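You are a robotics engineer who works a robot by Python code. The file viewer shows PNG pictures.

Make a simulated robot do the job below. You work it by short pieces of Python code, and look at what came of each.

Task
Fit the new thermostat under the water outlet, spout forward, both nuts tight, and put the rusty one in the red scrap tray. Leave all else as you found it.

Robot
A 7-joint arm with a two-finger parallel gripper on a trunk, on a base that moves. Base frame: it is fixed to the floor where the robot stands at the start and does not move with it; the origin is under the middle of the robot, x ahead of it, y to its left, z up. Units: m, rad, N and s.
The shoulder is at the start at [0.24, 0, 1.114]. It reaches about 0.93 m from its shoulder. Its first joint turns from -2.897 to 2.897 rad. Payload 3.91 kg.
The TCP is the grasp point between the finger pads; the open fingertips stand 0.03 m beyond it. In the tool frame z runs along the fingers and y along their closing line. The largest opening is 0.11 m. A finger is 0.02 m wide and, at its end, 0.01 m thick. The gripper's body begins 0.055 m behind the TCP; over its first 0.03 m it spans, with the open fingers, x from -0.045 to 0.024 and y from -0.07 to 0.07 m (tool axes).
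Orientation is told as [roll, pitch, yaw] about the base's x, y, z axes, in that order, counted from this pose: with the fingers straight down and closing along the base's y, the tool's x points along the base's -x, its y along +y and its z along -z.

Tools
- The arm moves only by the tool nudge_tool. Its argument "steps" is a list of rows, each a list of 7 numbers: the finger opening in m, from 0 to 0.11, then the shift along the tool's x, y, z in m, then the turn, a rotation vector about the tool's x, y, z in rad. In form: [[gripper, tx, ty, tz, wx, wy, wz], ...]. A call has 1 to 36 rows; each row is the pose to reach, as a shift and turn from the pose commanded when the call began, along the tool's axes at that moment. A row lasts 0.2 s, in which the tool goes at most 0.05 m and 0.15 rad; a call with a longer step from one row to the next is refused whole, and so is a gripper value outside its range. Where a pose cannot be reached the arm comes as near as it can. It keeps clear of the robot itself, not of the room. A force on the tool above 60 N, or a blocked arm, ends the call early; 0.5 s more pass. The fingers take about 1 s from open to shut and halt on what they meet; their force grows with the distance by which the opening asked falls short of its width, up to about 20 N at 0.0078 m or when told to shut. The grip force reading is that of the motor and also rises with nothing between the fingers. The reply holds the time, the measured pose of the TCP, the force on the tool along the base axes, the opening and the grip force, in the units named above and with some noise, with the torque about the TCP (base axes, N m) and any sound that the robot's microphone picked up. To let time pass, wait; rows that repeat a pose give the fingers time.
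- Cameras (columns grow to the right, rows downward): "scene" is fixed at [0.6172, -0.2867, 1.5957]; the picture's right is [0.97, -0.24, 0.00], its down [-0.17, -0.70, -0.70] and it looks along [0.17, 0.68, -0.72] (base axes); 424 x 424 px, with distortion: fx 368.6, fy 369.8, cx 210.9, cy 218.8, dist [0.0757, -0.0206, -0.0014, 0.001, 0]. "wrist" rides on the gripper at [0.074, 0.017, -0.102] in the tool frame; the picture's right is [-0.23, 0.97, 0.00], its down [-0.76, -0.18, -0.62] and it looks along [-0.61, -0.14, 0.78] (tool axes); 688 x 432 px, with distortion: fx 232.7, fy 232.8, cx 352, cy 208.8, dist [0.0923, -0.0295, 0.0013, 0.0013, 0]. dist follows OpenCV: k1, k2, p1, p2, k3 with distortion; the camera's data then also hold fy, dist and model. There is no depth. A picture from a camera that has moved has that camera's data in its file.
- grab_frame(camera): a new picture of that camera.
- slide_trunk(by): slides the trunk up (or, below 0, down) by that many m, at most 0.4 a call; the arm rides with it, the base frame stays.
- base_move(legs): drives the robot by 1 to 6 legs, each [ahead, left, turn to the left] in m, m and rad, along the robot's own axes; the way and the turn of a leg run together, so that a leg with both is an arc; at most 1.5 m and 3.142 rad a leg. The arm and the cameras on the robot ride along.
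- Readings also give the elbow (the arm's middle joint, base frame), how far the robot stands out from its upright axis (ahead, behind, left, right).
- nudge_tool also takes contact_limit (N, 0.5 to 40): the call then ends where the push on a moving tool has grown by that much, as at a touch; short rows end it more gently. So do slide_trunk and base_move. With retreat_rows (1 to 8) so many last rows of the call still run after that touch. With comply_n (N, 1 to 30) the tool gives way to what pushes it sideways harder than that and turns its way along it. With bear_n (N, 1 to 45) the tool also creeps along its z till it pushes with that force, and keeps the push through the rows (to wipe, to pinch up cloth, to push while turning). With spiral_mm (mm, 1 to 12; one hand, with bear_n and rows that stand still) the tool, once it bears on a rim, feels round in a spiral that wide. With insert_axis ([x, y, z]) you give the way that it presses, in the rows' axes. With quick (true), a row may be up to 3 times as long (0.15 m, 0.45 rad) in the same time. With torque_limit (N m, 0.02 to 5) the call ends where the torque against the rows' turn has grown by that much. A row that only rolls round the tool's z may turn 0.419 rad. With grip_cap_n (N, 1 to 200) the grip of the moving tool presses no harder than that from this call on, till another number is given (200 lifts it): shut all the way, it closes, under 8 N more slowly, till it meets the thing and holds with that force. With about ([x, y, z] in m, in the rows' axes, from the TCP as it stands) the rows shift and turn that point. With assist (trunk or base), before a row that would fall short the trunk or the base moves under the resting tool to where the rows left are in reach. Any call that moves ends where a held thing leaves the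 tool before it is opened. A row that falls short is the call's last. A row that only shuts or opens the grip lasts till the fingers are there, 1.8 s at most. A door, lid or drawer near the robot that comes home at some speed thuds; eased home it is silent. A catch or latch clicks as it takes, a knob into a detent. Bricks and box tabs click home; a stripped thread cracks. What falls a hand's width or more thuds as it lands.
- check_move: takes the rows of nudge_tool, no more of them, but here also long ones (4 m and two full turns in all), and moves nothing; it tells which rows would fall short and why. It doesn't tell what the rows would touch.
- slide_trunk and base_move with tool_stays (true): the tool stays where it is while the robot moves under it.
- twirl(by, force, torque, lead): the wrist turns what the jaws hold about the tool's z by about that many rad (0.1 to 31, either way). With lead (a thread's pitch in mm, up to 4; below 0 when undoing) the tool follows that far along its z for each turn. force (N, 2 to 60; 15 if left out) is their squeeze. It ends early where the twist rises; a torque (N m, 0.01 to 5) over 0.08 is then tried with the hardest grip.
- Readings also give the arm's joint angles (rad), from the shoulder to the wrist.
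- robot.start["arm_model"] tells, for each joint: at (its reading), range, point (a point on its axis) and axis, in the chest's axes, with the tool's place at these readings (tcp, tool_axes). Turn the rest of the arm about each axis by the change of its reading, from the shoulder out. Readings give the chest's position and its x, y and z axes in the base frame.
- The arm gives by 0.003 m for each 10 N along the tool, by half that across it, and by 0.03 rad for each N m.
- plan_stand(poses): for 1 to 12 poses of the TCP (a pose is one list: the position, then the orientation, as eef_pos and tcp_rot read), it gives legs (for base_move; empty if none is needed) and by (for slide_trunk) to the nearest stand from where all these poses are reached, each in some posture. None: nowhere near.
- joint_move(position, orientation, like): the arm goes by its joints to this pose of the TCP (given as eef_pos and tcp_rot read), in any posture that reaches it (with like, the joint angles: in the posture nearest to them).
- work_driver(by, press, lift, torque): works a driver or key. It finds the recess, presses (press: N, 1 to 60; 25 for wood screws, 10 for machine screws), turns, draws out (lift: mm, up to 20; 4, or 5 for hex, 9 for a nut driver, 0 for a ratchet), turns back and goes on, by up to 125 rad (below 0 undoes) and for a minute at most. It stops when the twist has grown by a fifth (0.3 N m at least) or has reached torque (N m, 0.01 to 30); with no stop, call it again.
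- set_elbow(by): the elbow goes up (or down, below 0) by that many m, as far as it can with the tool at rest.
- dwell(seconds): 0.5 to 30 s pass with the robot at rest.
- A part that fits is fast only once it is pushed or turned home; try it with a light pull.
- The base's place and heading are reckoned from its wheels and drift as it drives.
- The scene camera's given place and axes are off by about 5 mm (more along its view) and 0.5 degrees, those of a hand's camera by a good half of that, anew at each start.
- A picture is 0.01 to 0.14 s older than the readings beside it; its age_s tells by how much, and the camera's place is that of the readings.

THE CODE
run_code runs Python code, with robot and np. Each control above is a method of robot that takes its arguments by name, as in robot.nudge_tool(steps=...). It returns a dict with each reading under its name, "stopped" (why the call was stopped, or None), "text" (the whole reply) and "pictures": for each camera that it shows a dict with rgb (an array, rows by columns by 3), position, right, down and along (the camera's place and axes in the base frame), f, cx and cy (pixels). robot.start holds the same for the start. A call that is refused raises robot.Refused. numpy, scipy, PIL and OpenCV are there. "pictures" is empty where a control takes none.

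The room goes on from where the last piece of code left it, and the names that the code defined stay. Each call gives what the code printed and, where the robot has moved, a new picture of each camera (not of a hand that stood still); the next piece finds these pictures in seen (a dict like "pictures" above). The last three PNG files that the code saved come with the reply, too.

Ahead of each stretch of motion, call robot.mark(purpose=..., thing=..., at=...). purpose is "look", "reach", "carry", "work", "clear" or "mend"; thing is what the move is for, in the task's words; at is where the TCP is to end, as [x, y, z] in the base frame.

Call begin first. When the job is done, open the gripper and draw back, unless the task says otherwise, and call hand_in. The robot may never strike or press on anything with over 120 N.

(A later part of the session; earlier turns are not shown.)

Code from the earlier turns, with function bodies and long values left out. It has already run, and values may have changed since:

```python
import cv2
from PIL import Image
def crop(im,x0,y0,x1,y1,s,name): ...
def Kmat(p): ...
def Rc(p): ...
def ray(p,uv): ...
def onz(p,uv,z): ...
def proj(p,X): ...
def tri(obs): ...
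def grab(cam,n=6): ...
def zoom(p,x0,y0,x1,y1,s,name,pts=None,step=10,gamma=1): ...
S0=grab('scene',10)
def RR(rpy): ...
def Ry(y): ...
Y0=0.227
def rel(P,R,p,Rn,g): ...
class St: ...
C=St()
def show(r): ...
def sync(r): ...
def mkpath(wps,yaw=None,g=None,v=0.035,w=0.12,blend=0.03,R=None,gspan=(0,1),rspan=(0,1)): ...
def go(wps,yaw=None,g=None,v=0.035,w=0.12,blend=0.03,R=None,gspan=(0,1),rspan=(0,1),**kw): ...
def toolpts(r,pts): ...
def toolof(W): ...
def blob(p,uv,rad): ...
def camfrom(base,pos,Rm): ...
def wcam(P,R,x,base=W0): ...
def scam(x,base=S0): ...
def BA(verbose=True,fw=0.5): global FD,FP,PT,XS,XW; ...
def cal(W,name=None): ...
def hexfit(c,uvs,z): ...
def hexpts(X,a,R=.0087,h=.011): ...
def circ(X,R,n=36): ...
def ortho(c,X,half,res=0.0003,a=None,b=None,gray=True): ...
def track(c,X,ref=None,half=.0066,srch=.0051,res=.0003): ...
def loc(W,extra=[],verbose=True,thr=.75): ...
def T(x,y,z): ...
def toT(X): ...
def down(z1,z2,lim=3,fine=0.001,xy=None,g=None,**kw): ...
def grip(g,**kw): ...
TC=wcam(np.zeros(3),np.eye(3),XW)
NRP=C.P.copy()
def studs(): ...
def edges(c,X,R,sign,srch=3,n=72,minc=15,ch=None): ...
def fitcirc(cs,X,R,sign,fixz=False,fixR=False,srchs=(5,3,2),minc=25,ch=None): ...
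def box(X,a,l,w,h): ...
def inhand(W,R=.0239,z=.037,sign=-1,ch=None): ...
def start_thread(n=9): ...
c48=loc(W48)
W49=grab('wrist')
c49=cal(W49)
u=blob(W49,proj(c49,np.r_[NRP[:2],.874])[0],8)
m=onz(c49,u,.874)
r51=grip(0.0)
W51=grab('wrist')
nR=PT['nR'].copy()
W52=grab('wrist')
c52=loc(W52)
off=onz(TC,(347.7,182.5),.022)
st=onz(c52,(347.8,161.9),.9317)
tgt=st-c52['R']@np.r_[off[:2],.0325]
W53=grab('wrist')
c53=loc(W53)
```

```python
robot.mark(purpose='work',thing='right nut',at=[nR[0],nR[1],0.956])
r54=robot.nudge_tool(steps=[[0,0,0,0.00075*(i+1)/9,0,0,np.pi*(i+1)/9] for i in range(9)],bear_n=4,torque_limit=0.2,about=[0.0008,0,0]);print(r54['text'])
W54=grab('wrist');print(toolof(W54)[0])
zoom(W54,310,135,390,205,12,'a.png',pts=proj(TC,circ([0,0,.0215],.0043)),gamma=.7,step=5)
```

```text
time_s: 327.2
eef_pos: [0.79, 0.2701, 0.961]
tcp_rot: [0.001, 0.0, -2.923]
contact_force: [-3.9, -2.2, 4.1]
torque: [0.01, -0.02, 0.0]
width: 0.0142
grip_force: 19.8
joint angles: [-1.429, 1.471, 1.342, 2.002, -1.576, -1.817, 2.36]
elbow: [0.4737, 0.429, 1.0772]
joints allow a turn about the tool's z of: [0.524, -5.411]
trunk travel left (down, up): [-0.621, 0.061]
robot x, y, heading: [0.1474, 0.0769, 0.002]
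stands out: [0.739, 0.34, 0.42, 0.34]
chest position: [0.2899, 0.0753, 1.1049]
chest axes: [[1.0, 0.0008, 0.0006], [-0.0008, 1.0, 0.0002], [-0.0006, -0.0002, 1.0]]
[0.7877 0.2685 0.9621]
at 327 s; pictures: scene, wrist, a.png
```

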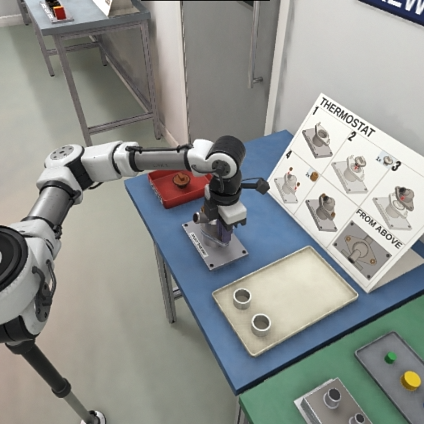

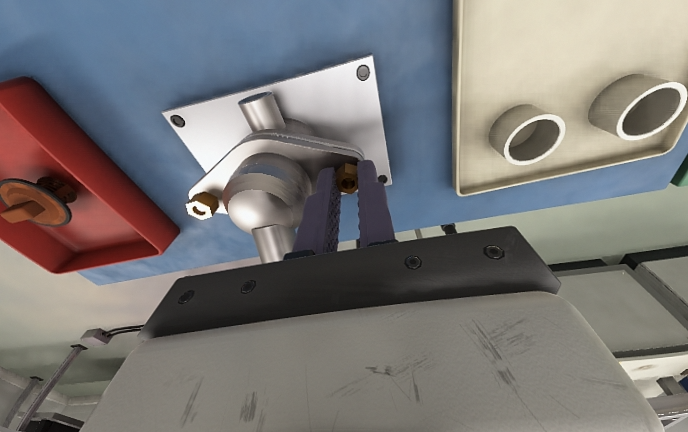

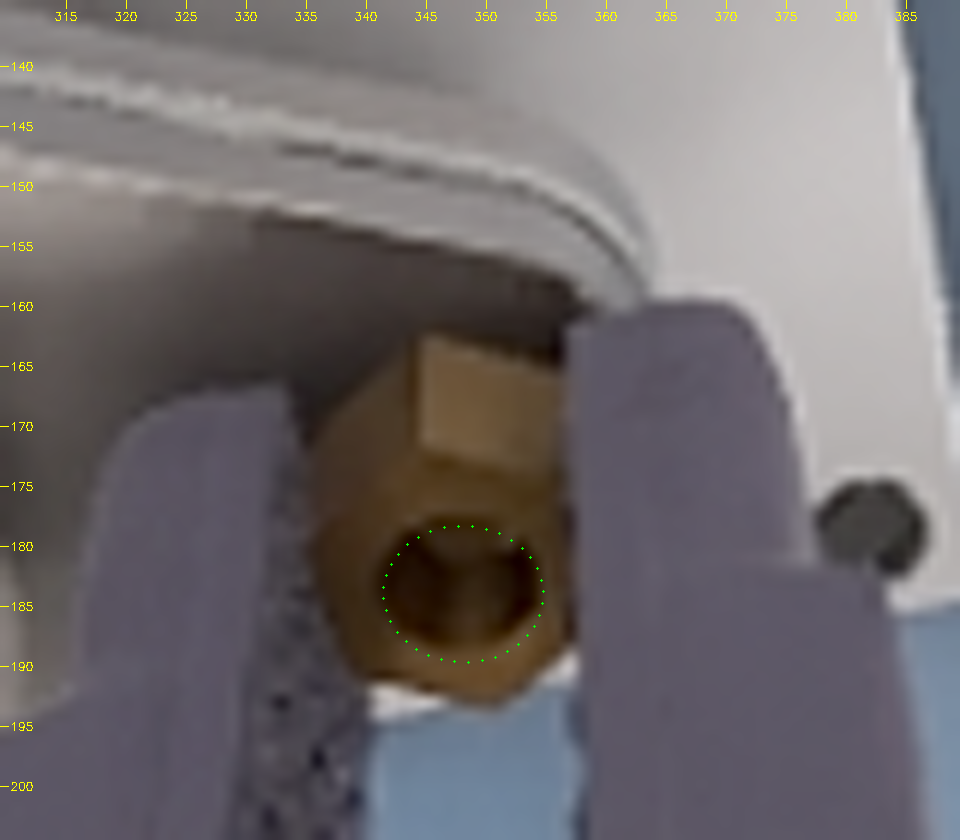

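```python
r55=robot.twirl(by=30.37,force=20,torque=0.4,lead=1.5); print(r55['text'])
W55=grab('wrist');print(toolof(W55)[0])
zoom(W55,310,135,390,205,12,'a.png',pts=proj(TC,circ([0,0,.0215],.0043)),gamma=.6,step=5)
```

```text
time_s: 390.9
eef_pos: [0.7897, 0.2703, 0.9576]
tcp_rot: [-0.002, -0.013, -0.374]
contact_force: [-0.3, 0.7, -1.0]
mean force: [-0.24, 0.22, 0.09]
torque: [-0.01, 0.0, 0.0]
width: 0.0235
grip_force: 0.1
joint angles: [-1.367, 1.25, 1.192, 2.007, -1.415, -2.028, -0.164]
elbow: [0.4917, 0.4078, 1.0079]
trunk travel left (down, up): [-0.621, 0.061]
robot x, y, heading: [0.1474, 0.0769, 0.002]
stands out: [0.688, 0.34, 0.408, 0.34]
chest position: [0.2904, 0.0755, 1.1048]
chest axes: [[1.0, 0.0007, 0.0], [-0.0007, 1.0, 0.0], [0.0, 0.0, 1.0]]
fingers rolled: 25.552
strokes: 11
stopped: it turns too hard, or the strokes slip, at about 0.30 N m
[0.7898 0.2691 0.957 ]
at 391 s; pictures: scene, wrist, a.png
```

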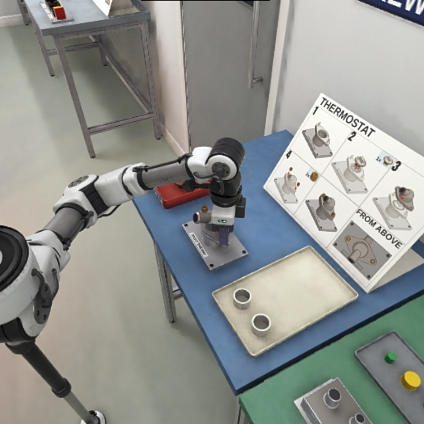

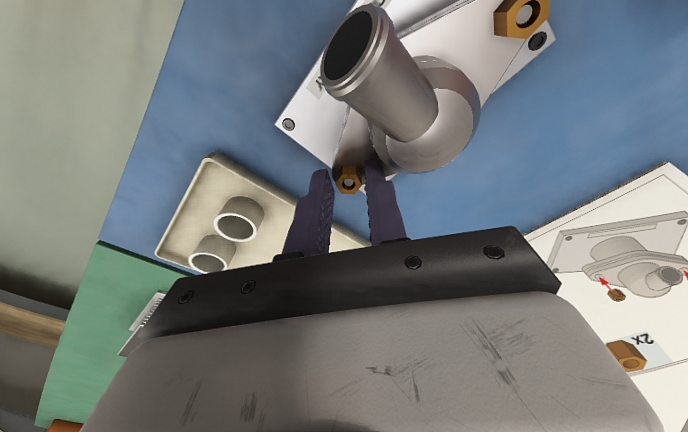

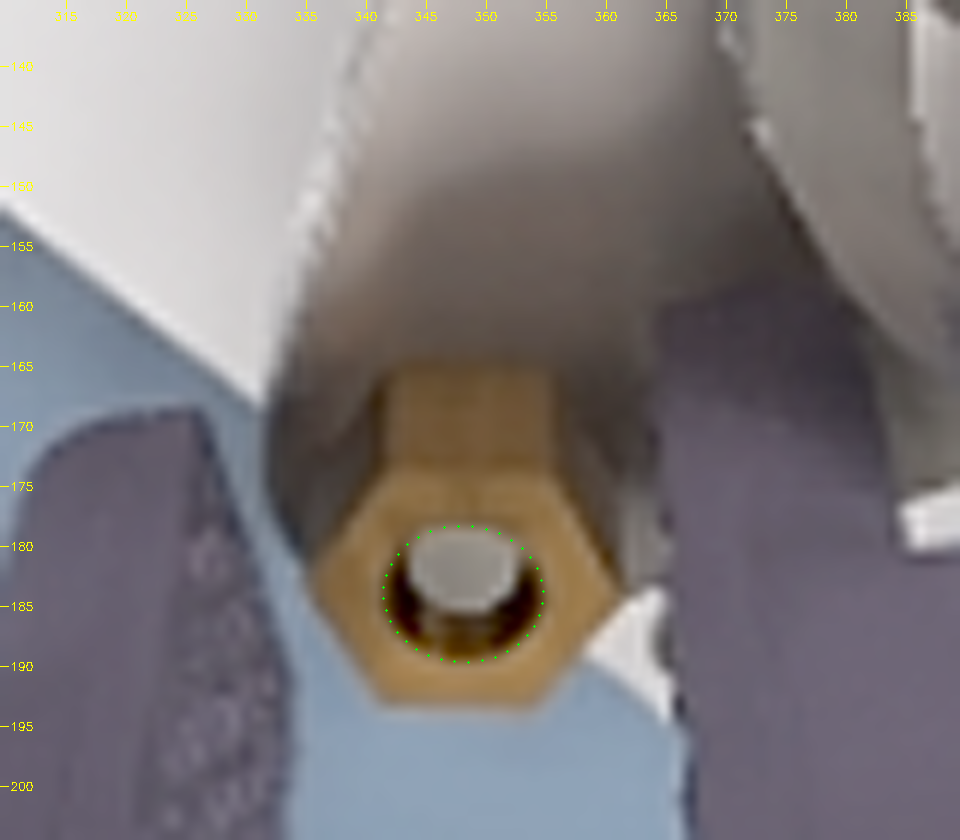

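```python
C.P=np.array([0.7898,0.2696,0.9572]);C.R=RR([-0.002,-0.011,-0.374]);C.g=0.0235
robot.mark(purpose='clear',thing='right nut',at=[0.68,0.29,1.07])
r56=go([np.r_[C.P[:2],1.06],[0.68,0.29,1.07]],yaw=0.0,g=0.11,gspan=(0.35,1),rspan=(0.35,1),v=0.03,blend=0.035)
W56=grab('wrist');S56=grab('scene',10);c56=loc(W56)
Image.fromarray(np.hstack([cv2.resize(s['rgb'][195:260,180:245],None,fx=8,fy=8,interpolation=cv2.INTER_CUBIC) for s in(S0,S56)])).save('a.png')
Image.fromarray(np.hstack([cv2.resize(s['rgb'][85:424,120:424],None,fx=2,fy=2,interpolation=cv2.INTER_CUBIC) for s in(S0,S56)])).save('b.png')
u=proj(c56,T(0,0,.93))[0].astype(int)
zoom(W56,u[0]-70,u[1]-55,u[0]+70,u[1]+45,7,'c.png',pts=proj(c56,circ(PT['nL'],.0043,16)+circ(PT['nR'],.0043,16)+[PT['sp']]),step=20)
```

```text
{'stopped': None, 'time_s': 393.7, 'eef_pos': [0.6798, 0.2897, 1.0703], 'tcp_rot': [0.004, -0.004, -0.003], 'contact_force': [-0.8, -0.4, 0.5], 'torque': [0.01, -0.04, 0.02], 'width': 0.11, 'grip_force': 0.1, 'joint angles': [-1.792, 1.841, 1.206, 2.176, -1.997, -1.7, -0.459], 'elbow': [0.3479, 0.418, 1.2164], "joints allow a turn about the tool's z of": [3.491, -0.524], 'chest position': [0.2904, 0.0754, 1.1044]}
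loc n 7 cost 2.0 cam-read [0.6804 0.2881 1.0699] true [0.6802 0.2889 1.07  ] d [-0.0002  0.0007  0.0001  0.0001  0.     -0.    ] rpy [ 0.0059 -0.0052 -0.0022]
at 394 s; pictures: scene, wrist, a.png, b.png, c.png
```

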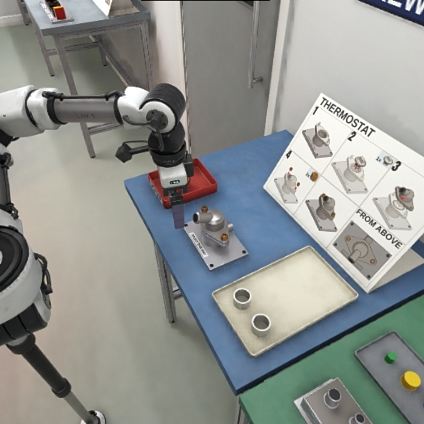

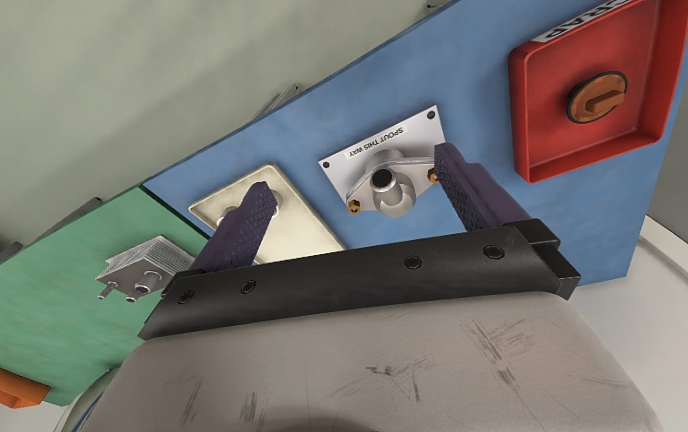

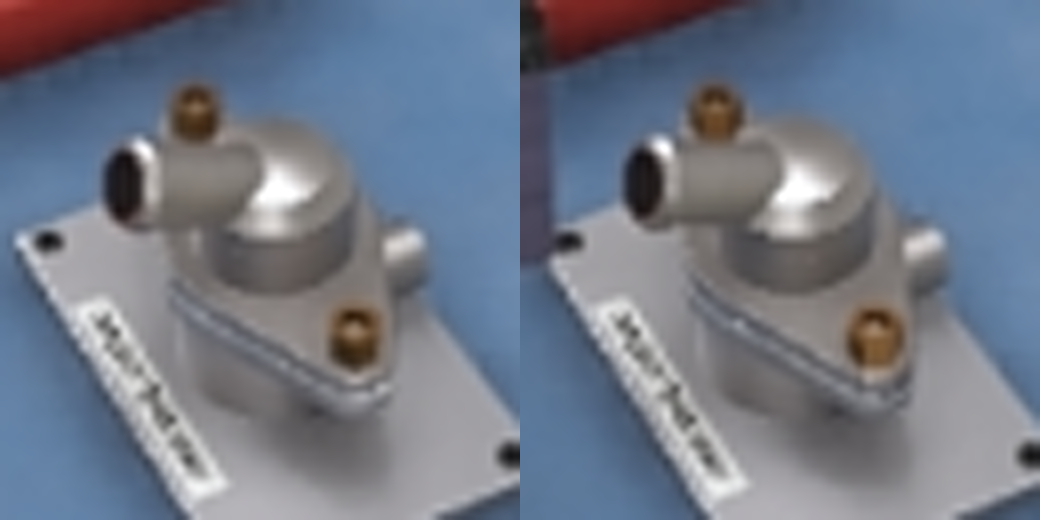

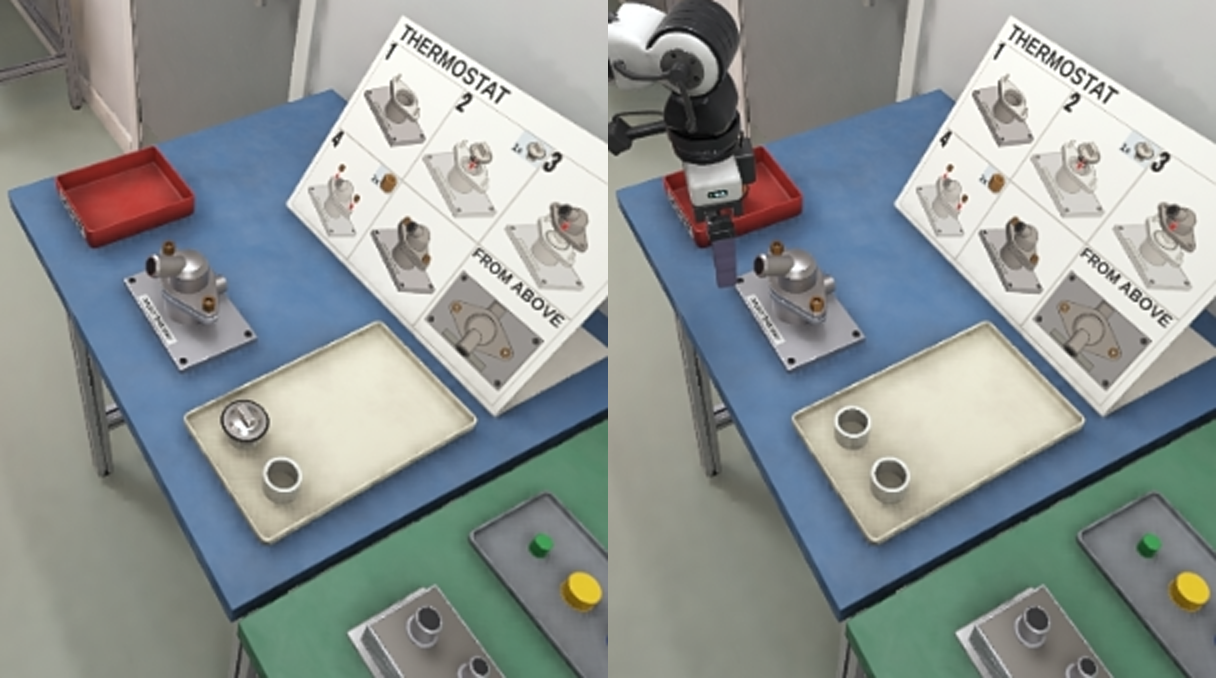

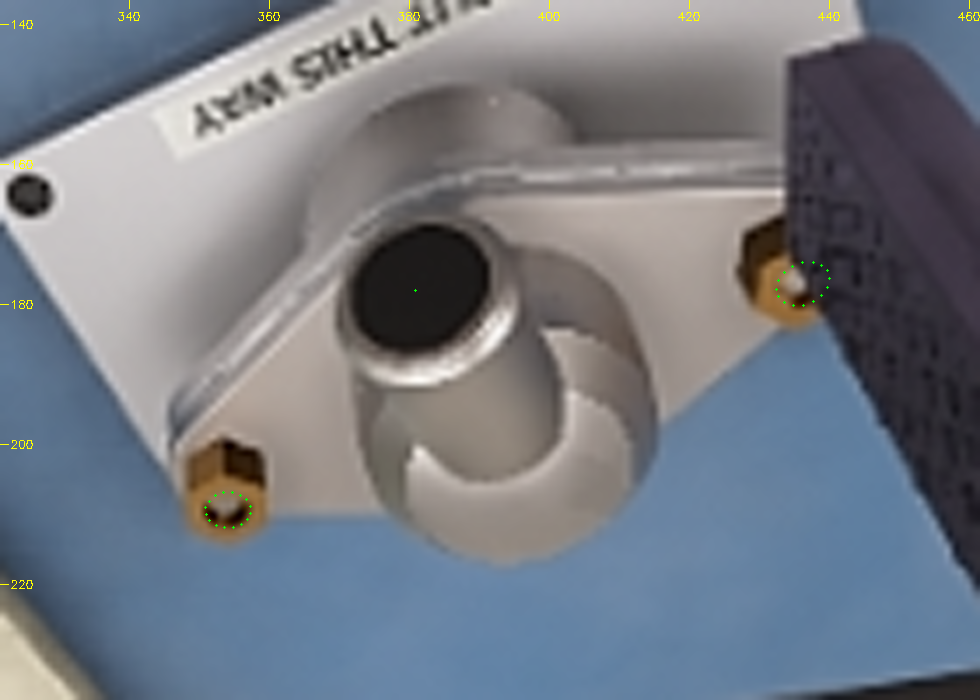

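Request:
hand_in()

```text
Handed in.
```

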